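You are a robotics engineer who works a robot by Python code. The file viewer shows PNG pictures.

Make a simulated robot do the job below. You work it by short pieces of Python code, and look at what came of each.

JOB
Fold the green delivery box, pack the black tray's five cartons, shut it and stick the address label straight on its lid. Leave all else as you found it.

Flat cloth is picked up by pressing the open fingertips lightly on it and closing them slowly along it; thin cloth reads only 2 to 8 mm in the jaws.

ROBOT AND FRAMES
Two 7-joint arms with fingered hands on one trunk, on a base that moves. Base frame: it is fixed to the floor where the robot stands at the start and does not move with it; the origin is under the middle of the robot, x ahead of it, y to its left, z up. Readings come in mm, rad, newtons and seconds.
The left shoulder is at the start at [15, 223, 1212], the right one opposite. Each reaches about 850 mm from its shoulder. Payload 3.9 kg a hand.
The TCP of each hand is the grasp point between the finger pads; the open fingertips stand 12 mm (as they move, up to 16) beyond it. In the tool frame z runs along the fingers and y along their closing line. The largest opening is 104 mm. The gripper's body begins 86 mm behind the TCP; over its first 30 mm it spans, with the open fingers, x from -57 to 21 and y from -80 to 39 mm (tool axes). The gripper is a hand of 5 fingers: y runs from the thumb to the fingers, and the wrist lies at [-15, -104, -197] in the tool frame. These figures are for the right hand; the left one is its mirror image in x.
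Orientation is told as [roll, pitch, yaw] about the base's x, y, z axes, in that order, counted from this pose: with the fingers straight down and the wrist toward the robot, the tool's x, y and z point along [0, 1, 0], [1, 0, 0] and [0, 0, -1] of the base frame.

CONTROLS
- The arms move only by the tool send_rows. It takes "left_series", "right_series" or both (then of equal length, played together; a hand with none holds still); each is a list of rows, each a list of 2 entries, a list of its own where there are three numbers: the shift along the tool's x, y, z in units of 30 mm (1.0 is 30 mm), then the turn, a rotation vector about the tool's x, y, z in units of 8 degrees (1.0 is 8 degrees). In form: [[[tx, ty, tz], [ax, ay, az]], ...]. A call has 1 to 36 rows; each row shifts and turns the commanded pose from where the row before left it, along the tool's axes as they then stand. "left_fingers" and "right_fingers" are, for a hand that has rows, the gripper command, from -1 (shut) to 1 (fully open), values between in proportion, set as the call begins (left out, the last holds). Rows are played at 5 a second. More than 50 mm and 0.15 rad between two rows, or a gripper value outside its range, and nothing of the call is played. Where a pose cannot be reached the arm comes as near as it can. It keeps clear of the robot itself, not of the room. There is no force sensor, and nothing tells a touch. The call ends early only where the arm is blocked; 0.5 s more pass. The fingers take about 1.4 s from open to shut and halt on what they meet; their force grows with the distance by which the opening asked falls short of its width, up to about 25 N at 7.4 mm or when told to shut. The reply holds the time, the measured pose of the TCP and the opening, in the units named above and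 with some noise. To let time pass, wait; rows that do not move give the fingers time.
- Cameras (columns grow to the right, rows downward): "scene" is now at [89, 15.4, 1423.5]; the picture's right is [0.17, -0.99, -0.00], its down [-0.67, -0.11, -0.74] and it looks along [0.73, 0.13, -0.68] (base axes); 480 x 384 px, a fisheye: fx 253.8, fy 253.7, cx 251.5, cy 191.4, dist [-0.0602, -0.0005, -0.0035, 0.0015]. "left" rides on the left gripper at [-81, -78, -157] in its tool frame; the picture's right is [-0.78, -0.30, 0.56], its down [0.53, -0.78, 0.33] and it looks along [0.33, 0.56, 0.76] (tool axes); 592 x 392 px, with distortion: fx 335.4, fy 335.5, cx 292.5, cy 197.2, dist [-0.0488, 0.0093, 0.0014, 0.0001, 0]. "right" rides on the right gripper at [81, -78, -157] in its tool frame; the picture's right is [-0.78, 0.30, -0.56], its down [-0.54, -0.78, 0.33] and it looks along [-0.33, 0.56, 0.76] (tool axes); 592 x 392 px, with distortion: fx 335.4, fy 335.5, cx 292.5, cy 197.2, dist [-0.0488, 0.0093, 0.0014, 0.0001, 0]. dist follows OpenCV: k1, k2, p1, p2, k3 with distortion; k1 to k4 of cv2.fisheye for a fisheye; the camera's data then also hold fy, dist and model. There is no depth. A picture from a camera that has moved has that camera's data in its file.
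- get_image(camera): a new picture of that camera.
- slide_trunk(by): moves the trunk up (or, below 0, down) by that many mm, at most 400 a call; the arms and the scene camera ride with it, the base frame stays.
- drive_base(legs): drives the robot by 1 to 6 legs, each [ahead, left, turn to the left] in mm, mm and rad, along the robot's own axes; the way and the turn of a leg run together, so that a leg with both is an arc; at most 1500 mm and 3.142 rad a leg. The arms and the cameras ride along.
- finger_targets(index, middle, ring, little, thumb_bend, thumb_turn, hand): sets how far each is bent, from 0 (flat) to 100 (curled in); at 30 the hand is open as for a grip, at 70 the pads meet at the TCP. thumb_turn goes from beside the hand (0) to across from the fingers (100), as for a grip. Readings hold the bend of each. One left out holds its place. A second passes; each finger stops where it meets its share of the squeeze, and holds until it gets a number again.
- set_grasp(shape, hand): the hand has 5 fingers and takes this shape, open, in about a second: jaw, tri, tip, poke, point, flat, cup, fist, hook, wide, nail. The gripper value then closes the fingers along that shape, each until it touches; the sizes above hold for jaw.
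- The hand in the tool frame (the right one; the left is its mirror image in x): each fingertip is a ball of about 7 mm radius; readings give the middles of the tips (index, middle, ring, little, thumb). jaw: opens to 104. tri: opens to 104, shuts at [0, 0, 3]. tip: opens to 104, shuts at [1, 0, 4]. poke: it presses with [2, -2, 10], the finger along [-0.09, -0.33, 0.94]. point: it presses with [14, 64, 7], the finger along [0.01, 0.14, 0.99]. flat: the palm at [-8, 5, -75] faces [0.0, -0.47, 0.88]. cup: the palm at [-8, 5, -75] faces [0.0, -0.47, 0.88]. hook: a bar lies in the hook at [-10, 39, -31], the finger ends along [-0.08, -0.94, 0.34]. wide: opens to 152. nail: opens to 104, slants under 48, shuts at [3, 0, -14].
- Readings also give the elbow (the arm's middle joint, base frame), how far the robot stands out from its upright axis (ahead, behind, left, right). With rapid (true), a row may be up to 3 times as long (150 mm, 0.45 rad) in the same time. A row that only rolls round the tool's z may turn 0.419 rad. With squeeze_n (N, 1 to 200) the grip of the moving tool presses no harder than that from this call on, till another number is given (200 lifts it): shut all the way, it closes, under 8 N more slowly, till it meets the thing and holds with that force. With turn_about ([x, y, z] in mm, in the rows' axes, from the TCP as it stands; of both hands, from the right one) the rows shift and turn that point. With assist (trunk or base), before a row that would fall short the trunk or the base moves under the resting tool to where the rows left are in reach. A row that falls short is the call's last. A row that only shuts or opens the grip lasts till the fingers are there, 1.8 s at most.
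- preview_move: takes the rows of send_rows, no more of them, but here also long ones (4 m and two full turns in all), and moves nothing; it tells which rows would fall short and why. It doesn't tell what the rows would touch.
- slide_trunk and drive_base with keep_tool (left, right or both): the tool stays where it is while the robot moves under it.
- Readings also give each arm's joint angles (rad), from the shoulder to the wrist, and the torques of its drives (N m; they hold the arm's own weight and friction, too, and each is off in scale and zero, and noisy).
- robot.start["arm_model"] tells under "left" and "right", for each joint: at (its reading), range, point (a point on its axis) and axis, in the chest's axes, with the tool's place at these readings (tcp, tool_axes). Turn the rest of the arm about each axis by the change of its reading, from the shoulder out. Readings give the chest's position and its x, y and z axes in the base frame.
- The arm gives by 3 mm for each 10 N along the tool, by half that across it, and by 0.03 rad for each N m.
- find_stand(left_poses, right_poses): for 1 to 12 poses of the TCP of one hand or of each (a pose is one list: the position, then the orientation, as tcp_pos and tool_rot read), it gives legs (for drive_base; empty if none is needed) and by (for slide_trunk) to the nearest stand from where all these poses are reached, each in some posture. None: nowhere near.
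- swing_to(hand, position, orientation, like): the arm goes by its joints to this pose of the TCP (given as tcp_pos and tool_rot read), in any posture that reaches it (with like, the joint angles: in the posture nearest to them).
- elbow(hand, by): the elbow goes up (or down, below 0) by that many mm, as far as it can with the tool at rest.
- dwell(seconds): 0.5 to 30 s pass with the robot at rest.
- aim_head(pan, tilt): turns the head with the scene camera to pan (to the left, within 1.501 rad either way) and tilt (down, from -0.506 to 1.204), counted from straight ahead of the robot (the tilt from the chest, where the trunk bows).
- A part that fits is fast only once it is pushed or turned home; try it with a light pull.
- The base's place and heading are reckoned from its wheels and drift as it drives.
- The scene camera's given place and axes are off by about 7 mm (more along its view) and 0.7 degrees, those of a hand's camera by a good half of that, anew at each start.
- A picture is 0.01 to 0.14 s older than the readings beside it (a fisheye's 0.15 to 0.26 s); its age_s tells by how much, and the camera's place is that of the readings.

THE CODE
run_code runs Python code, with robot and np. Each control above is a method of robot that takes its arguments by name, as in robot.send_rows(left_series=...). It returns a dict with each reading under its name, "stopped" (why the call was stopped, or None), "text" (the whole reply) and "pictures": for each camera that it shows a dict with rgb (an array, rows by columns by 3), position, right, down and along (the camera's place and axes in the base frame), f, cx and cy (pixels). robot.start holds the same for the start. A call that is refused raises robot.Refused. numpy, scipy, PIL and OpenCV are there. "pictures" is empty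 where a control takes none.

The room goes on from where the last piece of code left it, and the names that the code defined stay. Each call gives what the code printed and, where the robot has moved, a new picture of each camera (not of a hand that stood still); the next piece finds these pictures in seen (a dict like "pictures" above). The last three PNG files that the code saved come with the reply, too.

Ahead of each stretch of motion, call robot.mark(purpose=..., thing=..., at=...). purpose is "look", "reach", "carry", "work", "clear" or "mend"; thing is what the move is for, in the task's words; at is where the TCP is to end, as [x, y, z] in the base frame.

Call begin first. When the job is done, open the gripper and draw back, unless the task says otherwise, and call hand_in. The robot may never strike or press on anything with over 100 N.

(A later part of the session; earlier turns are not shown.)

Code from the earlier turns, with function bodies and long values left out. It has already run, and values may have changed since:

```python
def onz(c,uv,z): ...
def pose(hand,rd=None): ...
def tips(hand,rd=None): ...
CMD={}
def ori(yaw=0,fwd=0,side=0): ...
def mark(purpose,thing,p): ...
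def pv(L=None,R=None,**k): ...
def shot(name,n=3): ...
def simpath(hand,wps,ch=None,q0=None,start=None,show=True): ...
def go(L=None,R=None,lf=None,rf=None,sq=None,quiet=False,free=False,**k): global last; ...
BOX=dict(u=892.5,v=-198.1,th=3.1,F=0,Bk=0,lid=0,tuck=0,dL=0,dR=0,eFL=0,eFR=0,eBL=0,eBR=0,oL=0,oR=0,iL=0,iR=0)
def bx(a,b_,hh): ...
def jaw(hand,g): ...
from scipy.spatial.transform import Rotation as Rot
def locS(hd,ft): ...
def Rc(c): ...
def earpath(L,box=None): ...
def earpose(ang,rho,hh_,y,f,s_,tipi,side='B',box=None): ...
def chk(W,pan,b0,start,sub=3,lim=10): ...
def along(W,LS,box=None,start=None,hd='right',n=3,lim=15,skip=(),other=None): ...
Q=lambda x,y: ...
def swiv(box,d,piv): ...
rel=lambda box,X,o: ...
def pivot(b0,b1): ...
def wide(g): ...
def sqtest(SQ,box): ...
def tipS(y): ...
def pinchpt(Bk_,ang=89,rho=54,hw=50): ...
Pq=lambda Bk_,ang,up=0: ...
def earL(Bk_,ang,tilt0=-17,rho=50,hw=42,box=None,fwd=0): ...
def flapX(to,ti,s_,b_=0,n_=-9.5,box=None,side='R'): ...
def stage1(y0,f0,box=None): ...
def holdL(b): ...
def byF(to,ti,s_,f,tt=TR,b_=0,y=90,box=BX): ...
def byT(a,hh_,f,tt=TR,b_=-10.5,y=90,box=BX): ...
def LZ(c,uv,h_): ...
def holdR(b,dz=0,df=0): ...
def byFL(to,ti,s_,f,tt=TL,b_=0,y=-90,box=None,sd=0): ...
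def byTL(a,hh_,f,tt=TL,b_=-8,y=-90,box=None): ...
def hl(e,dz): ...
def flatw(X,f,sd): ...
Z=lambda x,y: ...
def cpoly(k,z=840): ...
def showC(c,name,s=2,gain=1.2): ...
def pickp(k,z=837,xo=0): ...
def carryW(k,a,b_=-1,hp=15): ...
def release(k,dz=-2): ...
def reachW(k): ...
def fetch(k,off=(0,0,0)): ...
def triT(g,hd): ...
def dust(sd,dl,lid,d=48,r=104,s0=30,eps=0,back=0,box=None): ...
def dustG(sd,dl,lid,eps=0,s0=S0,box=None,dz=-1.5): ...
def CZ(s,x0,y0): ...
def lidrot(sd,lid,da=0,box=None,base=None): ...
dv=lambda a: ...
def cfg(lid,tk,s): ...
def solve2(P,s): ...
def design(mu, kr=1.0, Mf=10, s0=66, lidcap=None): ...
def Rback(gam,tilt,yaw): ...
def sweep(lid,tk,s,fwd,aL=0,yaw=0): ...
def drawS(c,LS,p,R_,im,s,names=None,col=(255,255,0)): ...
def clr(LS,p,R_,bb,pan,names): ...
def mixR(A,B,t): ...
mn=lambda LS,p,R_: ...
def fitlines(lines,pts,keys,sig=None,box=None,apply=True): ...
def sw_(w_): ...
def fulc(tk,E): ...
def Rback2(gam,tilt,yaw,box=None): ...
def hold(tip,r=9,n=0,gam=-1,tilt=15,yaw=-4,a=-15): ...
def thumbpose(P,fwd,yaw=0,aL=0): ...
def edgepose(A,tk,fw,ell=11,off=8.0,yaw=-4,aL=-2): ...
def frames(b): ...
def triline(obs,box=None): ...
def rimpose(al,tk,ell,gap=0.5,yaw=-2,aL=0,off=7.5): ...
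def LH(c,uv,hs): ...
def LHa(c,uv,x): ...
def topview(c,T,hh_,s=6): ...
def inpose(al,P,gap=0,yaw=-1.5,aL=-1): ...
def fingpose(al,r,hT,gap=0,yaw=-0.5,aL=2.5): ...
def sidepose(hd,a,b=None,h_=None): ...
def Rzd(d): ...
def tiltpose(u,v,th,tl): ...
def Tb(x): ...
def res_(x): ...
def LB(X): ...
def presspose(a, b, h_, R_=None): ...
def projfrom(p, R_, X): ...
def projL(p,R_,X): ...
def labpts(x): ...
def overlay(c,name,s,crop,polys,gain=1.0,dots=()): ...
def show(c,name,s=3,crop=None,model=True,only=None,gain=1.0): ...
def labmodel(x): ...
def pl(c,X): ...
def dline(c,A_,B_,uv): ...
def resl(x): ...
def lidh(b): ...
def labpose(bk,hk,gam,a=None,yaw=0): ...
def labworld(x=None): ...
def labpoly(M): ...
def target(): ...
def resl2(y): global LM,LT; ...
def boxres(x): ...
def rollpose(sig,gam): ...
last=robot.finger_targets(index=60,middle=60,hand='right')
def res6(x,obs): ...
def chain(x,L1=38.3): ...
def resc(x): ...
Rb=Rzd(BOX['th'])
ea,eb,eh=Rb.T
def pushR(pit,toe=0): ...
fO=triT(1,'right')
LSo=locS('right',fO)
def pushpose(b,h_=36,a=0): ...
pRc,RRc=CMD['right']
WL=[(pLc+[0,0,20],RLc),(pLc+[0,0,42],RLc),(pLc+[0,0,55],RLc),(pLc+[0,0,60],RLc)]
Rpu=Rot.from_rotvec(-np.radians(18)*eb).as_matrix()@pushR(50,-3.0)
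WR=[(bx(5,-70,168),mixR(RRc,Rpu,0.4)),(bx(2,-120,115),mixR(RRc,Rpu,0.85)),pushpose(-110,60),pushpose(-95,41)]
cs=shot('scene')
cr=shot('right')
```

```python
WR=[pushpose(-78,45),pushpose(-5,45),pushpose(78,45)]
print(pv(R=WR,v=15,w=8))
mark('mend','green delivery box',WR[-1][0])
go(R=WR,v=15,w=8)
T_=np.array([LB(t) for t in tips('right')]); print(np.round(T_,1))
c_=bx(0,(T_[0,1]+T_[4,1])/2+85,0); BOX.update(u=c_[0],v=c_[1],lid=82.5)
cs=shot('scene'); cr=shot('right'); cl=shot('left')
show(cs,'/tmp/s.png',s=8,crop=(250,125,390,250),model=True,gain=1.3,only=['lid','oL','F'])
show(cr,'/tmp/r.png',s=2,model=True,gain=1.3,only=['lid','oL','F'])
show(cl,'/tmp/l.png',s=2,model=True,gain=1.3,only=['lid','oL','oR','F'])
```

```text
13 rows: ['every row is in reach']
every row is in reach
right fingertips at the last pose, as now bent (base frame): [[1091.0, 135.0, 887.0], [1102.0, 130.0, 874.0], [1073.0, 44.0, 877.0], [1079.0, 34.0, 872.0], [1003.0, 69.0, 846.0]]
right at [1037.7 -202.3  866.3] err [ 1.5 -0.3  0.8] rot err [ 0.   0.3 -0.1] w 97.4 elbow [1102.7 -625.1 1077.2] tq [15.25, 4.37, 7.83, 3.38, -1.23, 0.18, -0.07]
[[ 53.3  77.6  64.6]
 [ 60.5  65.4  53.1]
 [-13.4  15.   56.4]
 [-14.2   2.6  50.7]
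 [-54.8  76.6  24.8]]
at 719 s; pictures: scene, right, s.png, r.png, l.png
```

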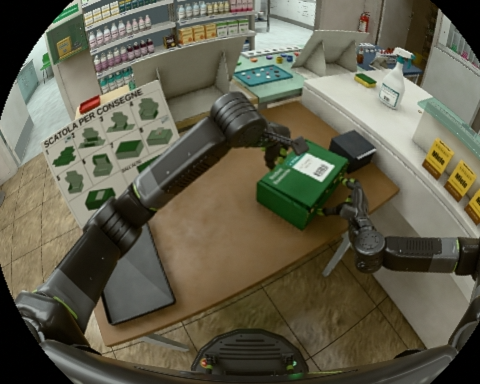

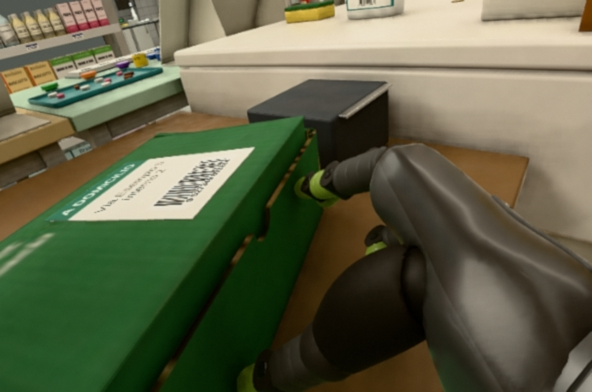

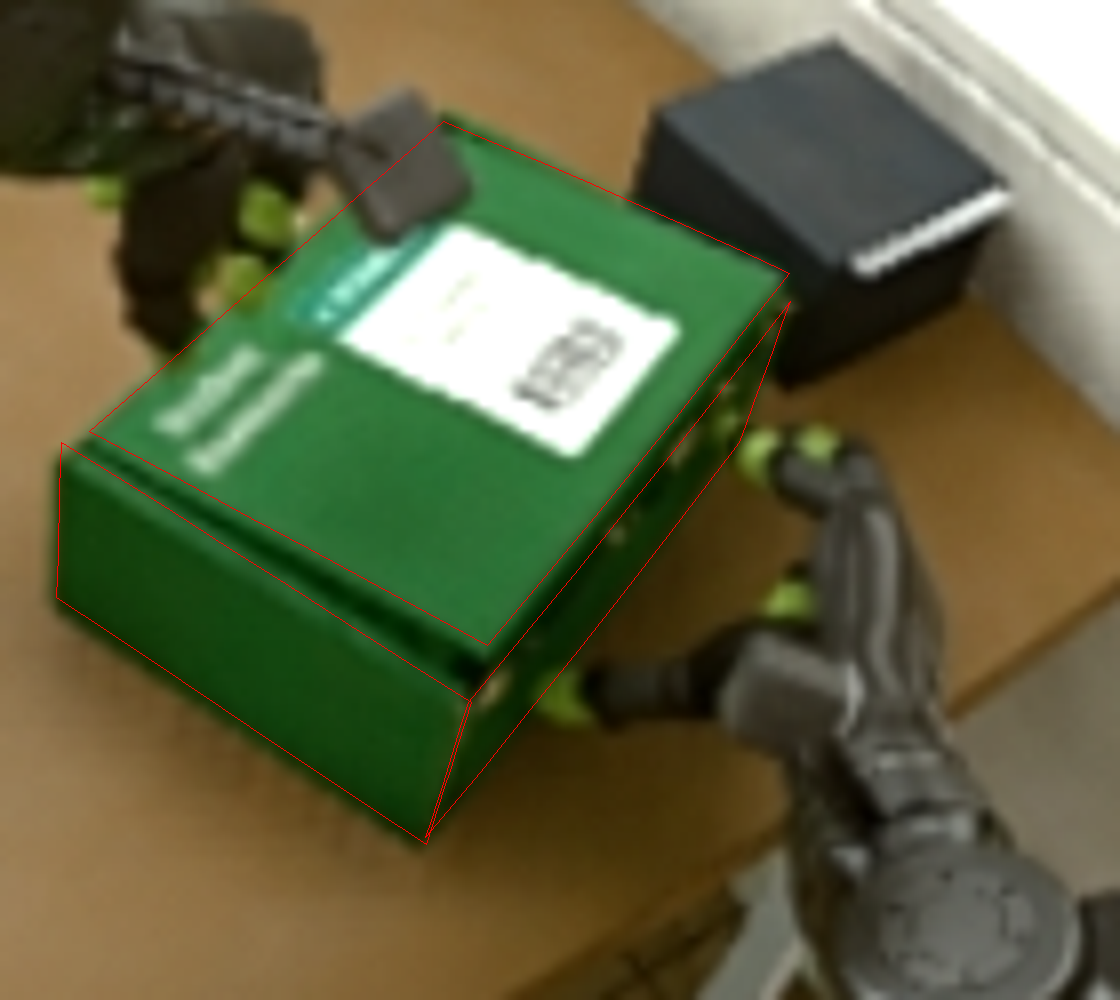

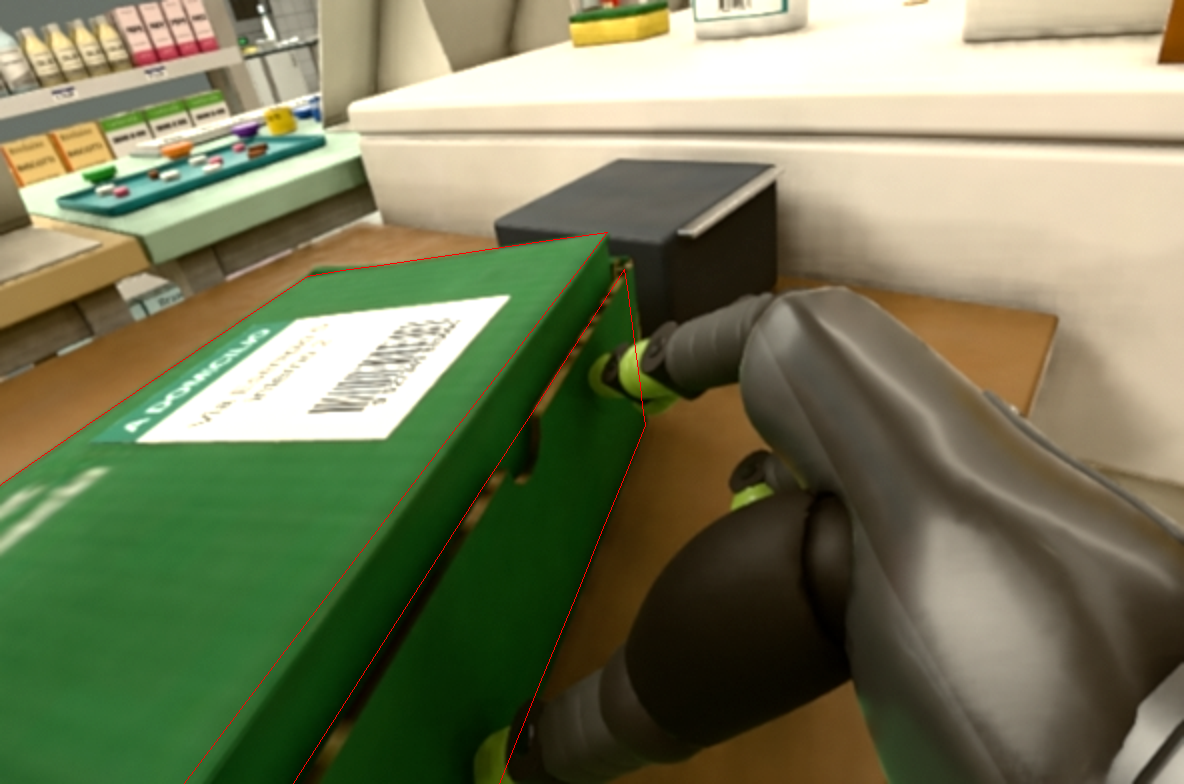

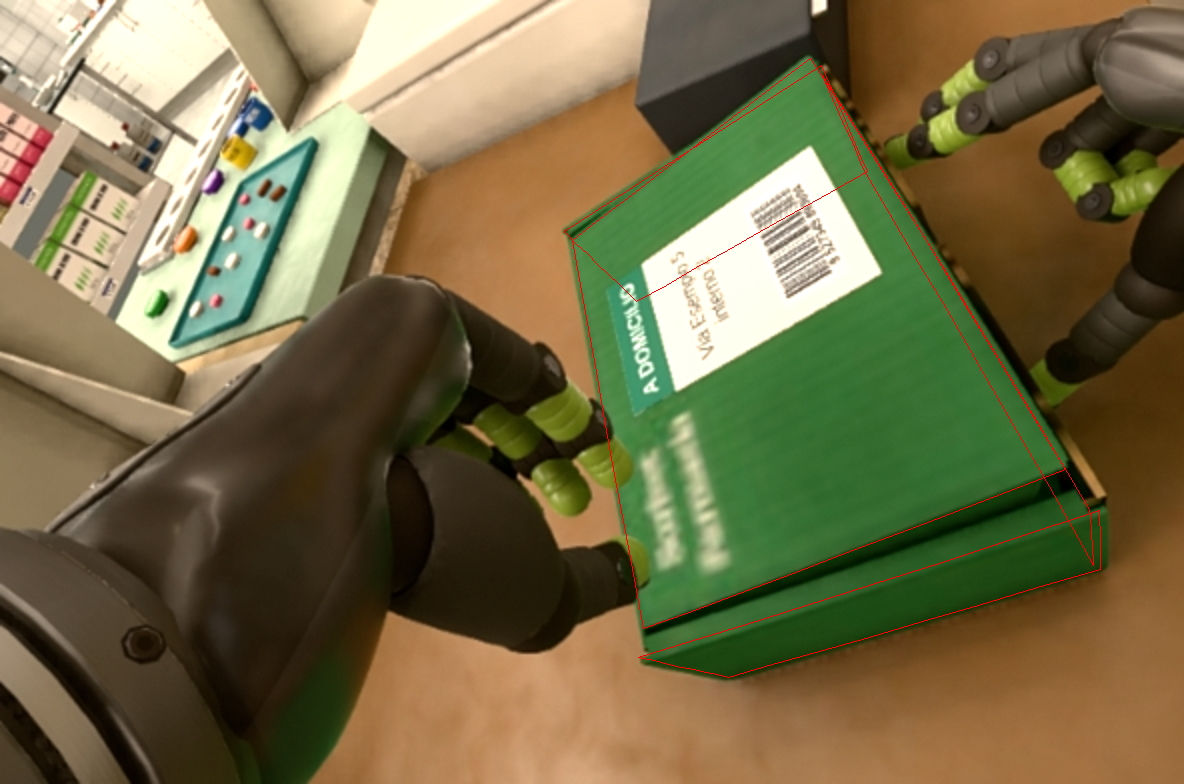

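```python
Rb=Rzd(BOX['th']); ea,eb,eh=Rb.T
fL=np.array(last['left_fingertips']); LSl=locS('left',fL)
Rp3=ori(-68,2.5,0)
eL=pose('left')[0]-CMD['left'][0]
def dab(b,h_): p,R_=presspose(19,b,h_,Rp3); return (p-eL,R_)
pRc,RRc=CMD['right']
WR=[(pRc-eb*25+[0,0,6],RRc),(pRc-eb*65+[5,0,30],RRc),(pRc-eb*105+[15,0,60],RRc)]
WL=[(bx(-30,38,130),mixR(CMD['left'][1],Rp3,0.7)),dab(36,108),dab(36,96)]
print(pv(L=WL,R=WR,v=20,w=6)); print(pv(L=WL+[dab(36,82),dab(-40,78)],v=20,w=6))
mark('work','address label',dab(36,82)[0])
go(L=WL,R=WR,v=20,w=6)
tqA=np.array(last['left_joint torques']); eL=pose('left')[0]-CMD['left'][0]
print(np.round([LB(t) for t in tips('left')],1))
go(L=[dab(36,82)],v=5)
print(np.round([LB(t) for t in tips('left')],1)); print(np.round(np.array(last['left_joint torques'])-tqA,2), np.round(pose('left')[0]-CMD['left'][0]-eL,1))
```

```text
10 rows: ['every row is in reach']
every row is in reach
left fingertips at the last pose, as now bent (base frame): [[1007.0, 216.0, 920.0], [995.0, 228.0, 920.0], [986.0, 241.0, 924.0], [978.0, 254.0, 936.0], [980.0, 203.0, 919.0]]
right fingertips at the last pose, as now bent (base frame): [[1167.0, 54.0, 945.0], [1178.0, 49.0, 933.0], [1150.0, -36.0, 937.0], [1156.0, -46.0, 932.0], [1079.0, -11.0, 905.0]]
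12 rows: ['every row is in reach']
every row is in reach
left fingertips at the last pose, as now bent (base frame): [[1051.0, 154.0, 902.0], [1040.0, 167.0, 902.0], [1031.0, 180.0, 906.0], [1023.0, 193.0, 918.0], [1024.0, 142.0, 901.0]]
left at [1012.6  -77.6  923.6] err [ 1.6  1.3 -0.7] rot err [-0.3 -0.  -0.3] w 10.7 elbow [ 603.6 -153.3 1092.2] tq [18.79, -0.04, 4.96, 2.23, -0.21, 0.69, 0.04]
right at [1087.4 -301.8  923.9] err [ 1.  -0.8 -1.6] rot err [ 0.2  0.2 -0.1] w 97.4 elbow [1097.8 -743.  1147.9] tq [8.5, 5.36, 7.1, 3.13, -1.14, 0.21, -0.05]
[[ 33.6  30.6  98.4]
 [ 32.5  47.8  97.7]
 [ 32.5  63.5 101.6]
 [ 34.1  78.3 114.3]
 [  5.5  37.5  97. ]]
left at [1010.7  -79.3  912.2] err [ 0.7 -0.2  2.9] rot err [-0.3 -0.  -0.3] w 14.4 elbow [ 598.4 -150.2 1100.7] tq [15.04, 0.04, 3.06, 0.73, -0.07, 0.21, -0.02]
[[ 31.2  29.6  87. ]
 [ 30.1  46.8  86.3]
 [ 30.2  62.5  90.2]
 [ 31.7  77.3 102.9]
 [  1.9  34.2  87.8]]
[-3.8  0.1 -1.9 -1.5  0.1 -0.5 -0.1] [-0.9 -1.5  3.6]
at 726 s; pictures: scene, right, left
```

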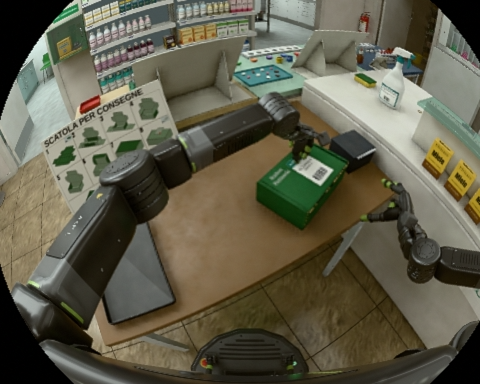

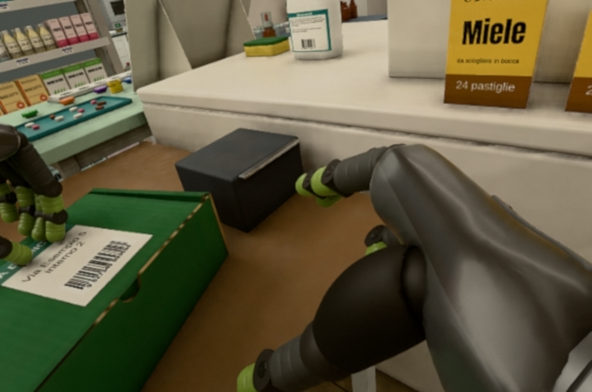

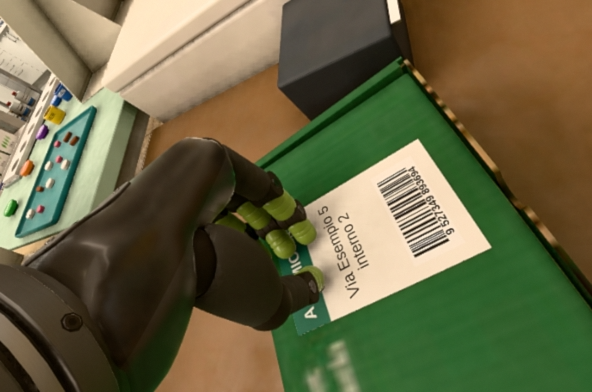

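```python
W1=[dab(36,94),dab(17,99),dab(-2.5,94),dab(-2.5,85),dab(-2.5,78.5)]
mark('work','address label',W1[-1][0])
go(L=W1,v=8)
print(np.round([LB(t) for t in tips('left')],1)); print(np.round(np.array(last['left_joint torques'])-tqA,2), np.round(pose('left')[0]-CMD['left'][0]-eL,1))
```

```text
left at [1021.8 -116.3  911.4] err [-1.2 -0.9  5.6] rot err [-0.5 -0.1 -0.2] w 12.1 elbow [ 610.7 -155.2 1118. ] tq [14.13, -0.02, 2.91, -0.17, -0.09, 0.02, -0.05]
[[ 29.3  -9.   86.2]
 [ 28.1   8.3  85.4]
 [ 28.2  23.9  89.4]
 [ 29.7  38.8 101.9]
 [  2.   -4.1  85.7]]
[-4.7  0.  -2.  -2.4  0.1 -0.7 -0.1] [-2.8 -2.2  6.3]
at 728 s; pictures: scene, left
```

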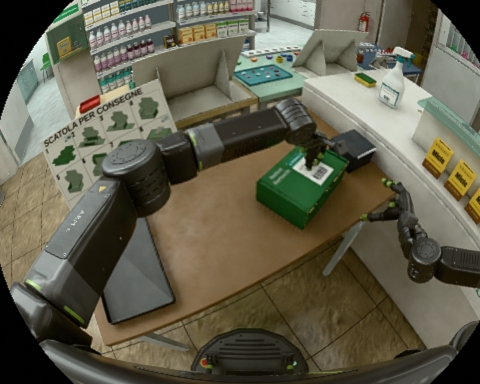

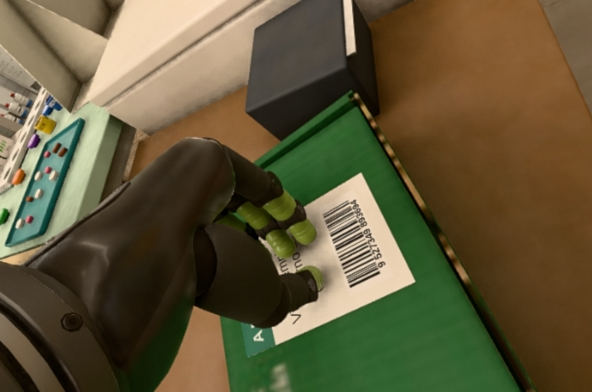

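```python
W2=[dab(-2.5,93),dab(-21,98),dab(-39,93),dab(-39,84),dab(-39,77)]
mark('work','address label',W2[-1][0])
go(L=W2,v=8)
print(np.round([LB(t) for t in tips('left')],1)); print(np.round(np.array(last['left_joint torques'])-tqA,2), np.round(pose('left')[0]-CMD['left'][0]-eL,1))
```

```text
left at [1035.6 -149.8  910.6] err [ 0.4 -0.   6.3] rot err [-0.4 -0.2 -0.3] w 10.9 elbow [ 622.4 -166.1 1119.2] tq [12.43, 0.13, 2.15, -0.8, -0.05, -0.12, -0.11]
[[ 31.1 -45.2  85.4]
 [ 30.  -27.9  84.7]
 [ 30.  -12.3  88.6]
 [ 31.5   2.6 101.2]
 [  3.8 -40.5  85. ]]
[-6.4  0.2 -2.8 -3.   0.2 -0.8 -0.1] [-1.2 -1.4  7. ]
at 731 s; pictures: scene, left
```

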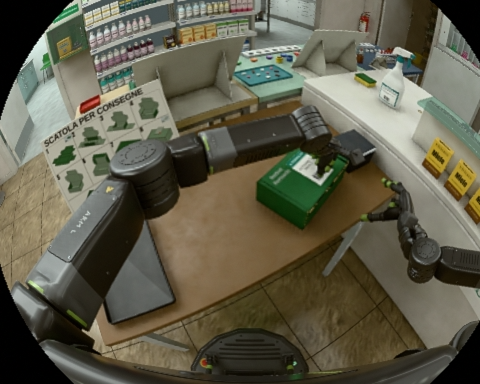

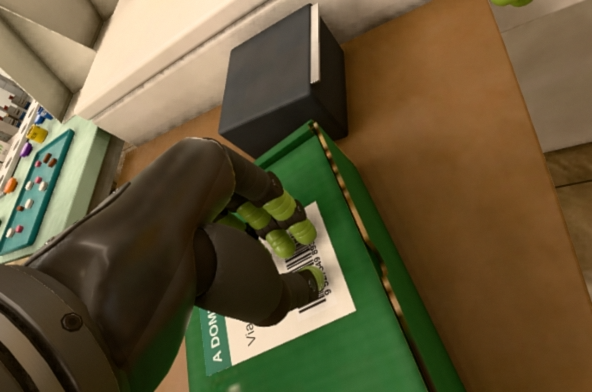

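```python
pend=np.array([850.,-150.,1000.]); Rend=ori(-55,10,0)
mark('clear','address label',pend)
go(L=[dab(-39,108)],v=12)
cl=shot('left'); show(cl,'/tmp/l.png',s=2,model=False,gain=1.2)
WL=[(bx(-10,-36,140),Rp3),(np.array([930.,-150.,990.]),mixR(Rp3,Rend,0.6)),(pend,Rend)]
along(WL,locS('left',jaw('left',1)),hd='left',lim=15); simpath('left',WL)
```

```text
left at [1034.2 -147.6  934.7] err [-1.   2.2 -0.6] rot err [-0.3 -0.  -0.4] w 12.9 elbow [ 621.4 -160.  1130.3] tq [18.23, 0.67, 5.94, 0.8, -0.44, 0.57, 0.05]
* [ 17. -40. 113.] {'lid': (9.5, 'Ttip')} 
  [  8. -38. 122.] {} 
  [ -1. -37. 131.] {} 
* [-10. -36. 140.] {} 
  [-34. -26. 149.] {} 
  [-58. -15. 159.] {} 
* [-82.  -5. 168.] {} 
  [-107.    4.  171.] {} 
  [-132.   13.  175.] {} 
* [-157.   22.  178.] {} 
left [1008.5 -155.3  962. ] err 0/0 worst 0 elbow [ 598. -141. 1144.] wrist [ 898. -184. 1154.] q [1.49, -0.04, -1.48, 1.23, 1.01, -1.05, 0.7]
left [ 930. -150.  990.] err 0/0 worst 0 elbow [ 527. -101. 1153.] wrist [ 812. -201. 1173.] q [1.51, 0.21, -1.49, 1.67, 0.85, -1.2, 1.02]
left [ 850. -150. 1000.] err 0/0 worst 0 elbow [ 458.  -83. 1153.] wrist [ 729. -216. 1176.] q [1.51, 0.43, -1.48, 2.01, 0.76, -1.31, 1.2]
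at 733 s; pictures: scene, left, l.png
```

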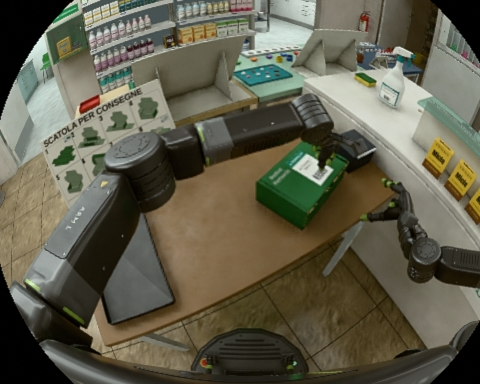

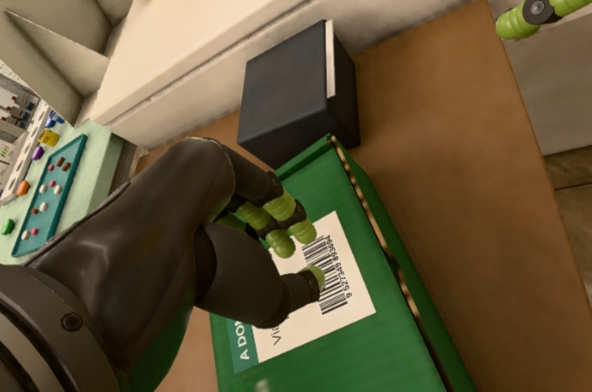

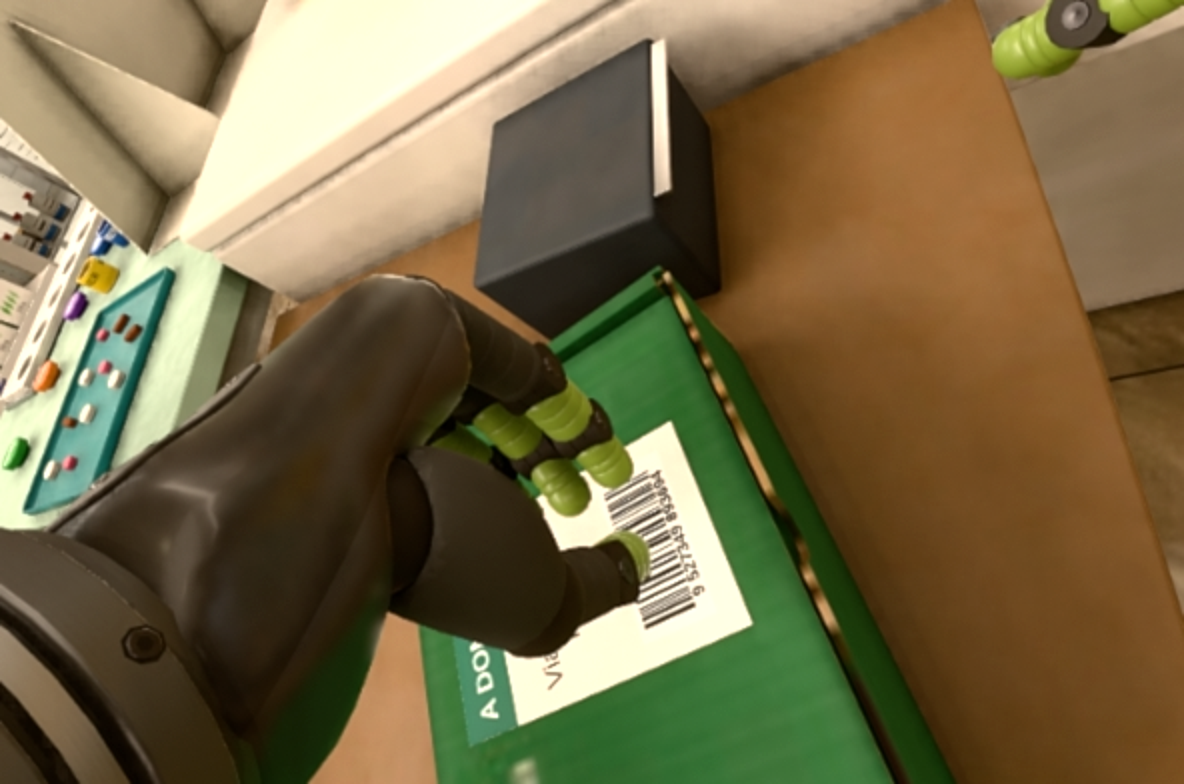

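```python
pLm,RLm=pose('left')
lidc=[bx(-118,-77,80),bx(118,-77,80),bx(118,77,80),bx(-118,77,80)]
best=None
for p,o in (((850,-150,1000),(-45,10,0)),((860,-140,1010),(-35,10,0)),((850,-150,1010),(-30,12,0)),((860,-160,1020),(-30,8,0))):
    print(p,o,np.round(projL(np.array(p,float),ori(*o),lidc)).tolist())
pend=np.array([855.,-150.,1012.]); Rend=ori(-32,10,0)
WL=[(bx(-10,-36,140),Rp3),(np.array([930.,-152.,998.]),mixR(Rp3,Rend,0.55)),(pend,Rend)]
simpath('left',WL); print(pv(L=WL,v=24,w=7))
mark('clear','green delivery box',pend)
go(L=WL,lf=1,v=24,w=7)
cs=shot('scene'); cr=shot('right'); cl=shot('left')
show(cl,'/tmp/l.png',s=3,crop=(220,0,592,392),model=False,gain=1.15)
show(cr,'/tmp/r.png',s=4,crop=(0,130,300,392),model=False,gain=1.4)
show(cs,'/tmp/s.png',s=2,model=False)
```

```text
(850, -150, 1000) (-45, 10, 0) [[510.0, 240.0], [473.0, 25.0], [342.0, 80.0], [321.0, 257.0]]
(860, -140, 1010) (-35, 10, 0) [[536.0, 290.0], [539.0, 33.0], [384.0, 75.0], [336.0, 265.0]]
(850, -150, 1010) (-30, 12, 0) [[534.0, 288.0], [567.0, 30.0], [405.0, 67.0], [341.0, 251.0]]
(860, -160, 1020) (-30, 8, 0) [[506.0, 287.0], [543.0, 35.0], [389.0, 66.0], [329.0, 250.0]]
left [1008.5 -155.3  962. ] err 0/0 worst 0 elbow [ 598. -141. 1144.] wrist [ 898. -184. 1154.] q [1.49, -0.04, -1.48, 1.23, 1.01, -1.05, 0.7]
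left [ 930. -152.  998.] err 0/0 worst 0 elbow [ 548. -110. 1163.] wrist [ 827. -227. 1182.] q [1.54, 0.14, -1.5, 1.66, 0.8, -1.37, 1.24]
left [ 855. -150. 1012.] err 0/0 worst 0 elbow [ 515.  -96. 1167.] wrist [ 770. -258. 1188.] q [1.56, 0.25, -1.5, 1.94, 0.73, -1.67, 1.57]
10 rows: ['every row is in reach']
every row is in reach
left fingertips at the last pose, as now bent (base frame): [[872.0, 112.0, 1010.0], [855.0, 116.0, 1010.0], [840.0, 120.0, 1014.0], [825.0, 124.0, 1026.0], [858.0, 86.0, 1006.0]]
left at [ 856.4 -149.8 1014.8] err [1.4 0.2 2.8] rot err [-0.1 -0.2  0. ] w 97.8 elbow [ 510.6  -92.8 1165.7] tq [15.72, 1.73, 6.67, -0.14, -0.83, -0.13, 0.03]
at 739 s; pictures: scene, left, l.png, r.png, s.png
```

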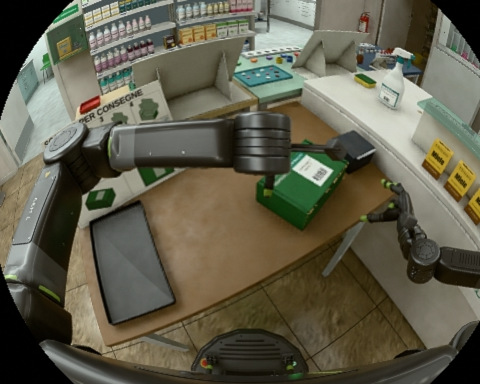

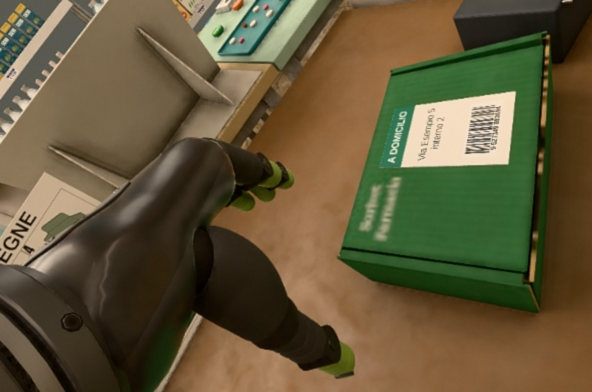

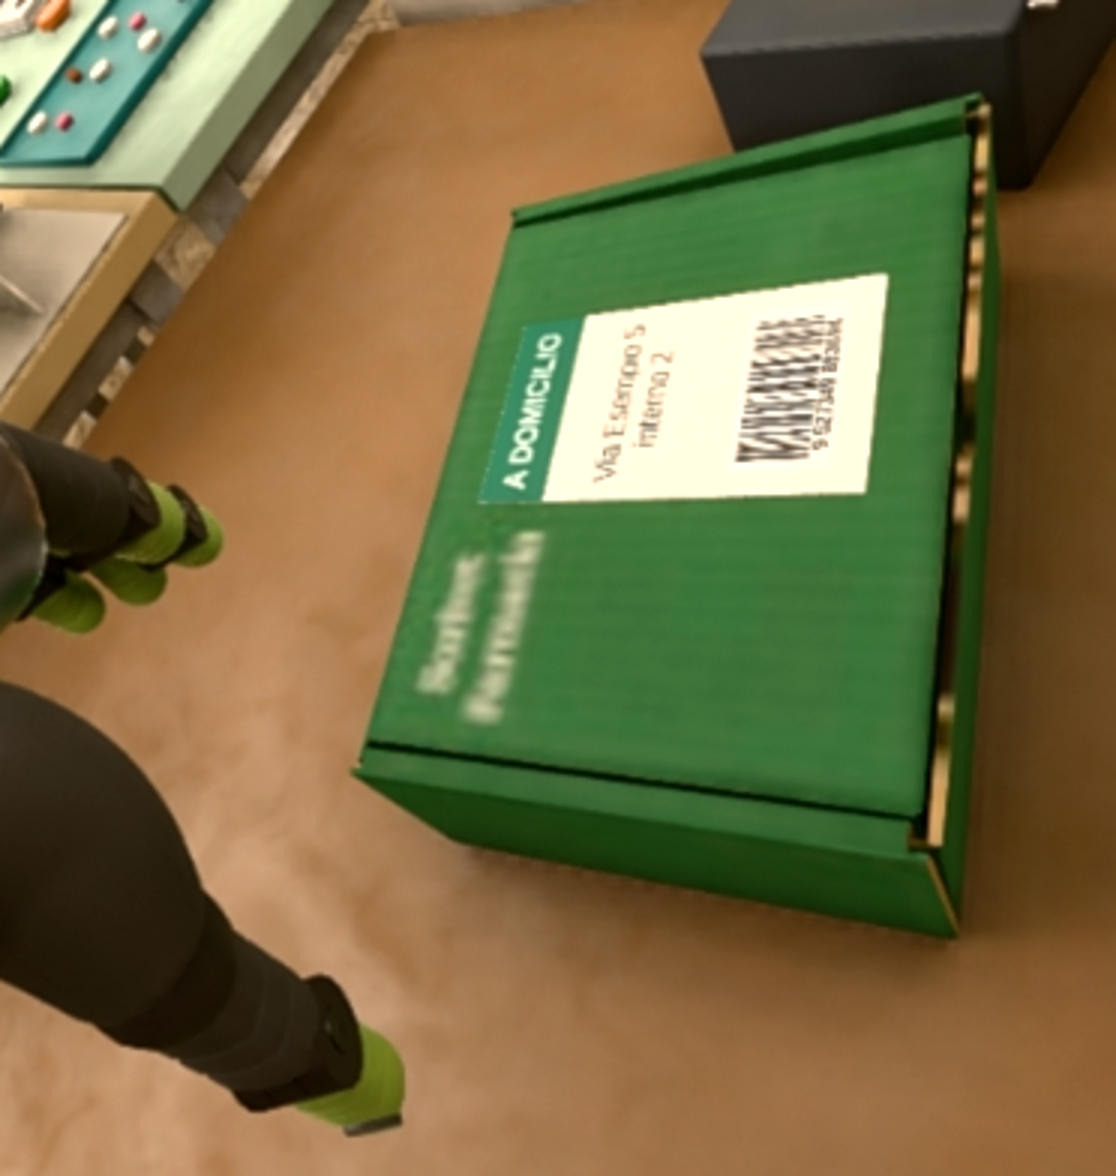

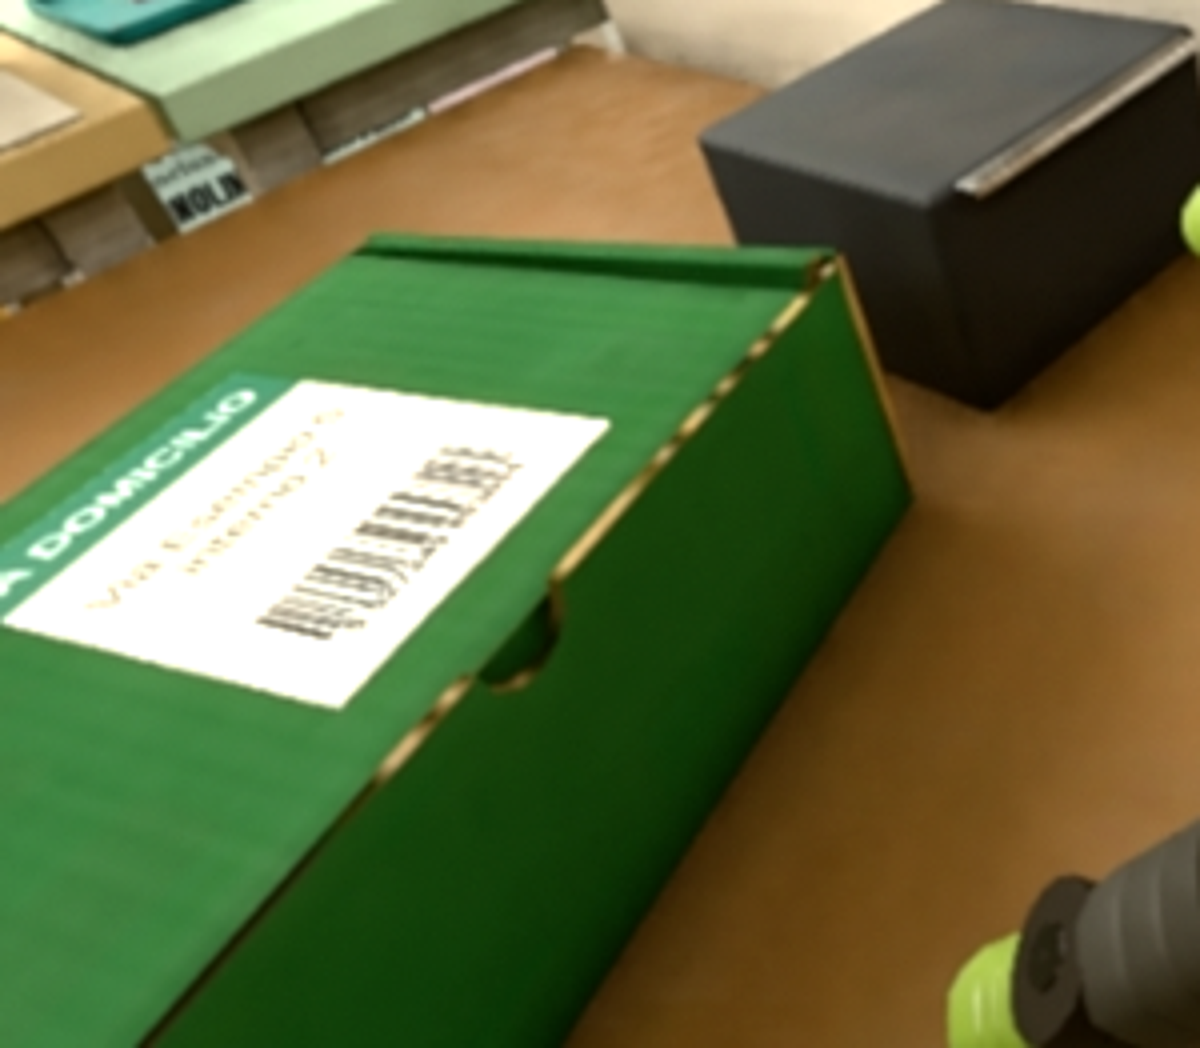

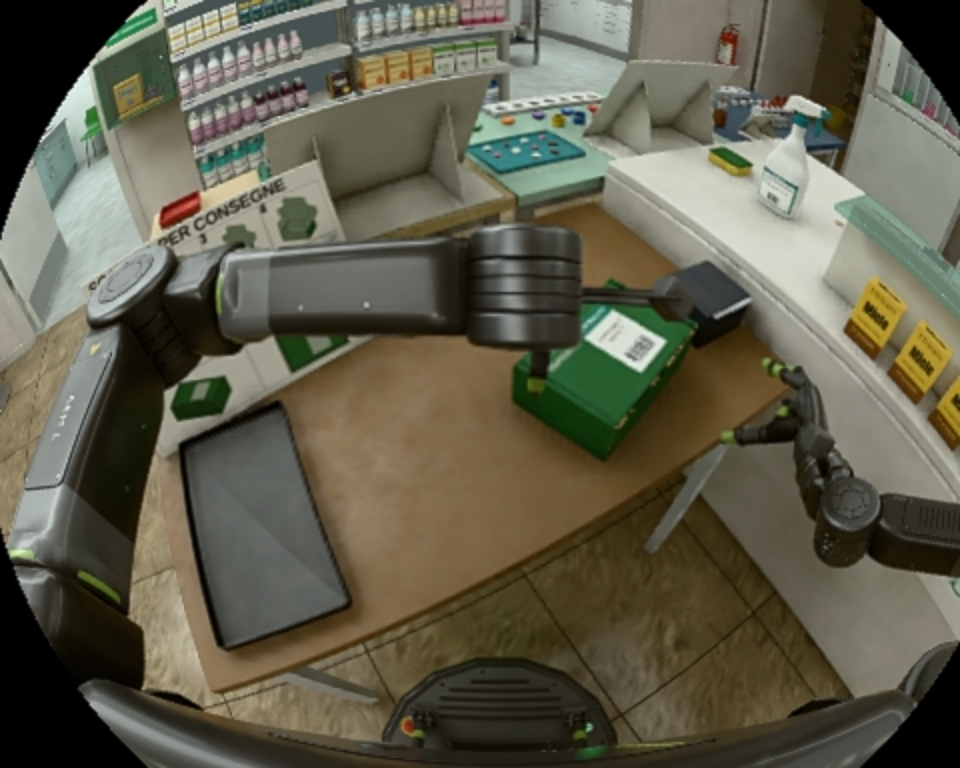

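```python
zl=CZ(3,220,0)
pts=[(cl,'oL',(-116.5,-77,0),zl(955,935)),(cl,'oL',(-196,-77,0),zl(930,860)),(cl,'oL',(-196,77,0),zl(358,768)),(cl,'oR',(196,77,0),zl(513,212)),(cl,'oR',(196,-77,0),zl(982,97)),
     (cl,'lid',(-107,303,0),zl(921,814)),(cl,'lid',(107,303,0),zl(970,134)),(cl,'lid',(107,155,0),zl(512,227)),(cl,'lid',(-107,155,0),zl(368,740))]
fitlines([],pts,['u','v','th','lid'])
def onlid(c,uv):
    z=901.
    for _ in range(3): X=onz(c,uv,z)[0]; z=822+lidh(LB(X)[1])
    return LB(X)
C={k:onlid(cl,zl(*uv)) for k,uv in dict(fl=(478,503),fr=(523,326),nr=(888,274),nl=(864,492),hl=(542,501),hr=(587,314)).items()}
print({k:np.round(v[:2],1) for k,v in C.items()})
E={k:onlid(cl,zl(*uv)) for k,uv in dict(fl=(368,740),fr=(512,227),nr=(970,134),nl=(921,814)).items()}
for nm,D in (('label',C),('lid',E)):
    print(nm,[round(float(np.degrees(np.arctan2(-(D[a_]-D[b_])[0],(D[a_]-D[b_])[1]))),1) for a_,b_ in (('fl','nl'),('fr','nr'))],[round(float(np.degrees(np.arctan2((D[a_]-D[b_])[1],(D[a_]-D[b_])[0]))),1) for a_,b_ in (('fr','fl'),('nr','nl'))])
zr=CZ(4,0,130); print('dispenser near-left foot',onz(cr,zr(987,410),820.5))
z2=CZ(2,0,0); print('tray rim',[np.round(onz(cs,z2(*uv),843)[0]) for uv in ((180,445),(283,402),(351,605),(224,650))])
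print('stand foot',[np.round(onz(cs,z2(*uv),821)[0]) for uv in ((163,457),(365,340))])
a0=cl['rgb'].astype(float)
last=robot.dwell(seconds=4)
cl2=shot('left'); d=np.abs(cl2['rgb'].astype(float)/cl2['rgb'].mean()-a0/a0.mean()).mean(2)[25:320,330:560]; print('change',d.mean(),d.max())
show(cl2,'/tmp/l.png',s=3,crop=(320,0,592,330),model=False,gain=1.15)
```

```text
{'u': 1005.1, 'v': -118.5, 'th': 20.0, 'lid': 89.2} res [ 1.5  0.1 -0.7 -1.7 -1.2 -0.5 -0.   0.7 -0.1  1.5 -0.6  0.5  0.2 -0.2  1.4  1.4  1.3  0.1]
{'fl': array([-19.8,  58. ]), 'fr': array([55.8, 58.8]), 'nr': array([ 54.4, -56.1]), 'nl': array([-20.8, -55.8]), 'hl': array([-20. ,  35.2]), 'hr': array([56.8, 35.1])}
label [-0.5, -0.7] [0.7, -0.2]
lid [0.2, -1.2] [0.3, 0.1]
dispenser near-left foot [[1179.6 -140.2  820.5]]
tray rim [array([392.,  65., 843.]), array([573.,  58., 843.]), array([ 563., -258.,  843.]), array([ 389., -254.,  843.])]
stand foot [array([346.,  79., 821.]), array([727., 134., 821.])]
change 0.013868974523931024 0.3559099261502898
at 745 s; pictures: scene, l.png
```

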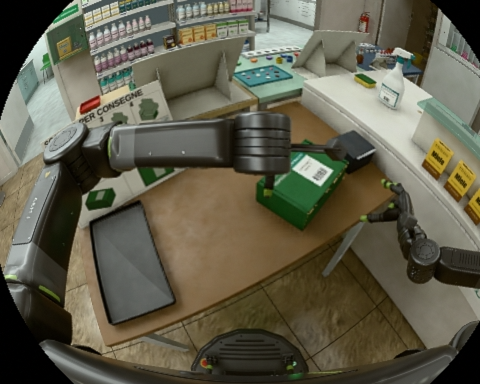

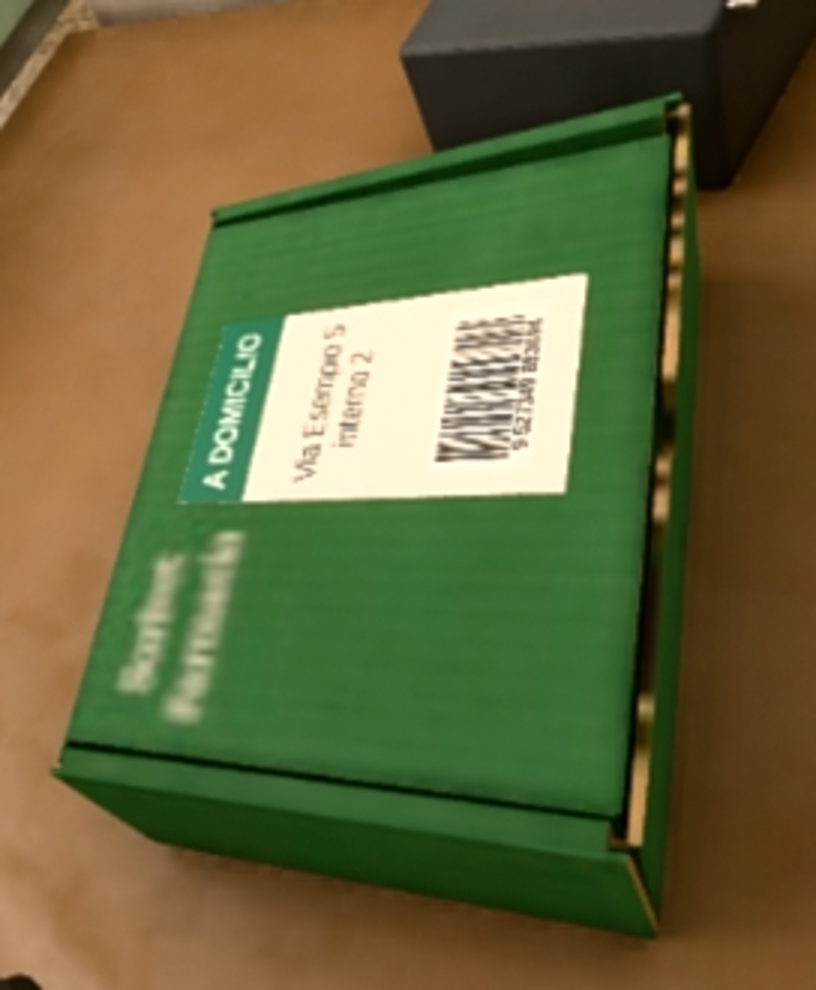

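Request:
hand_in()

```text
Handed in.
```

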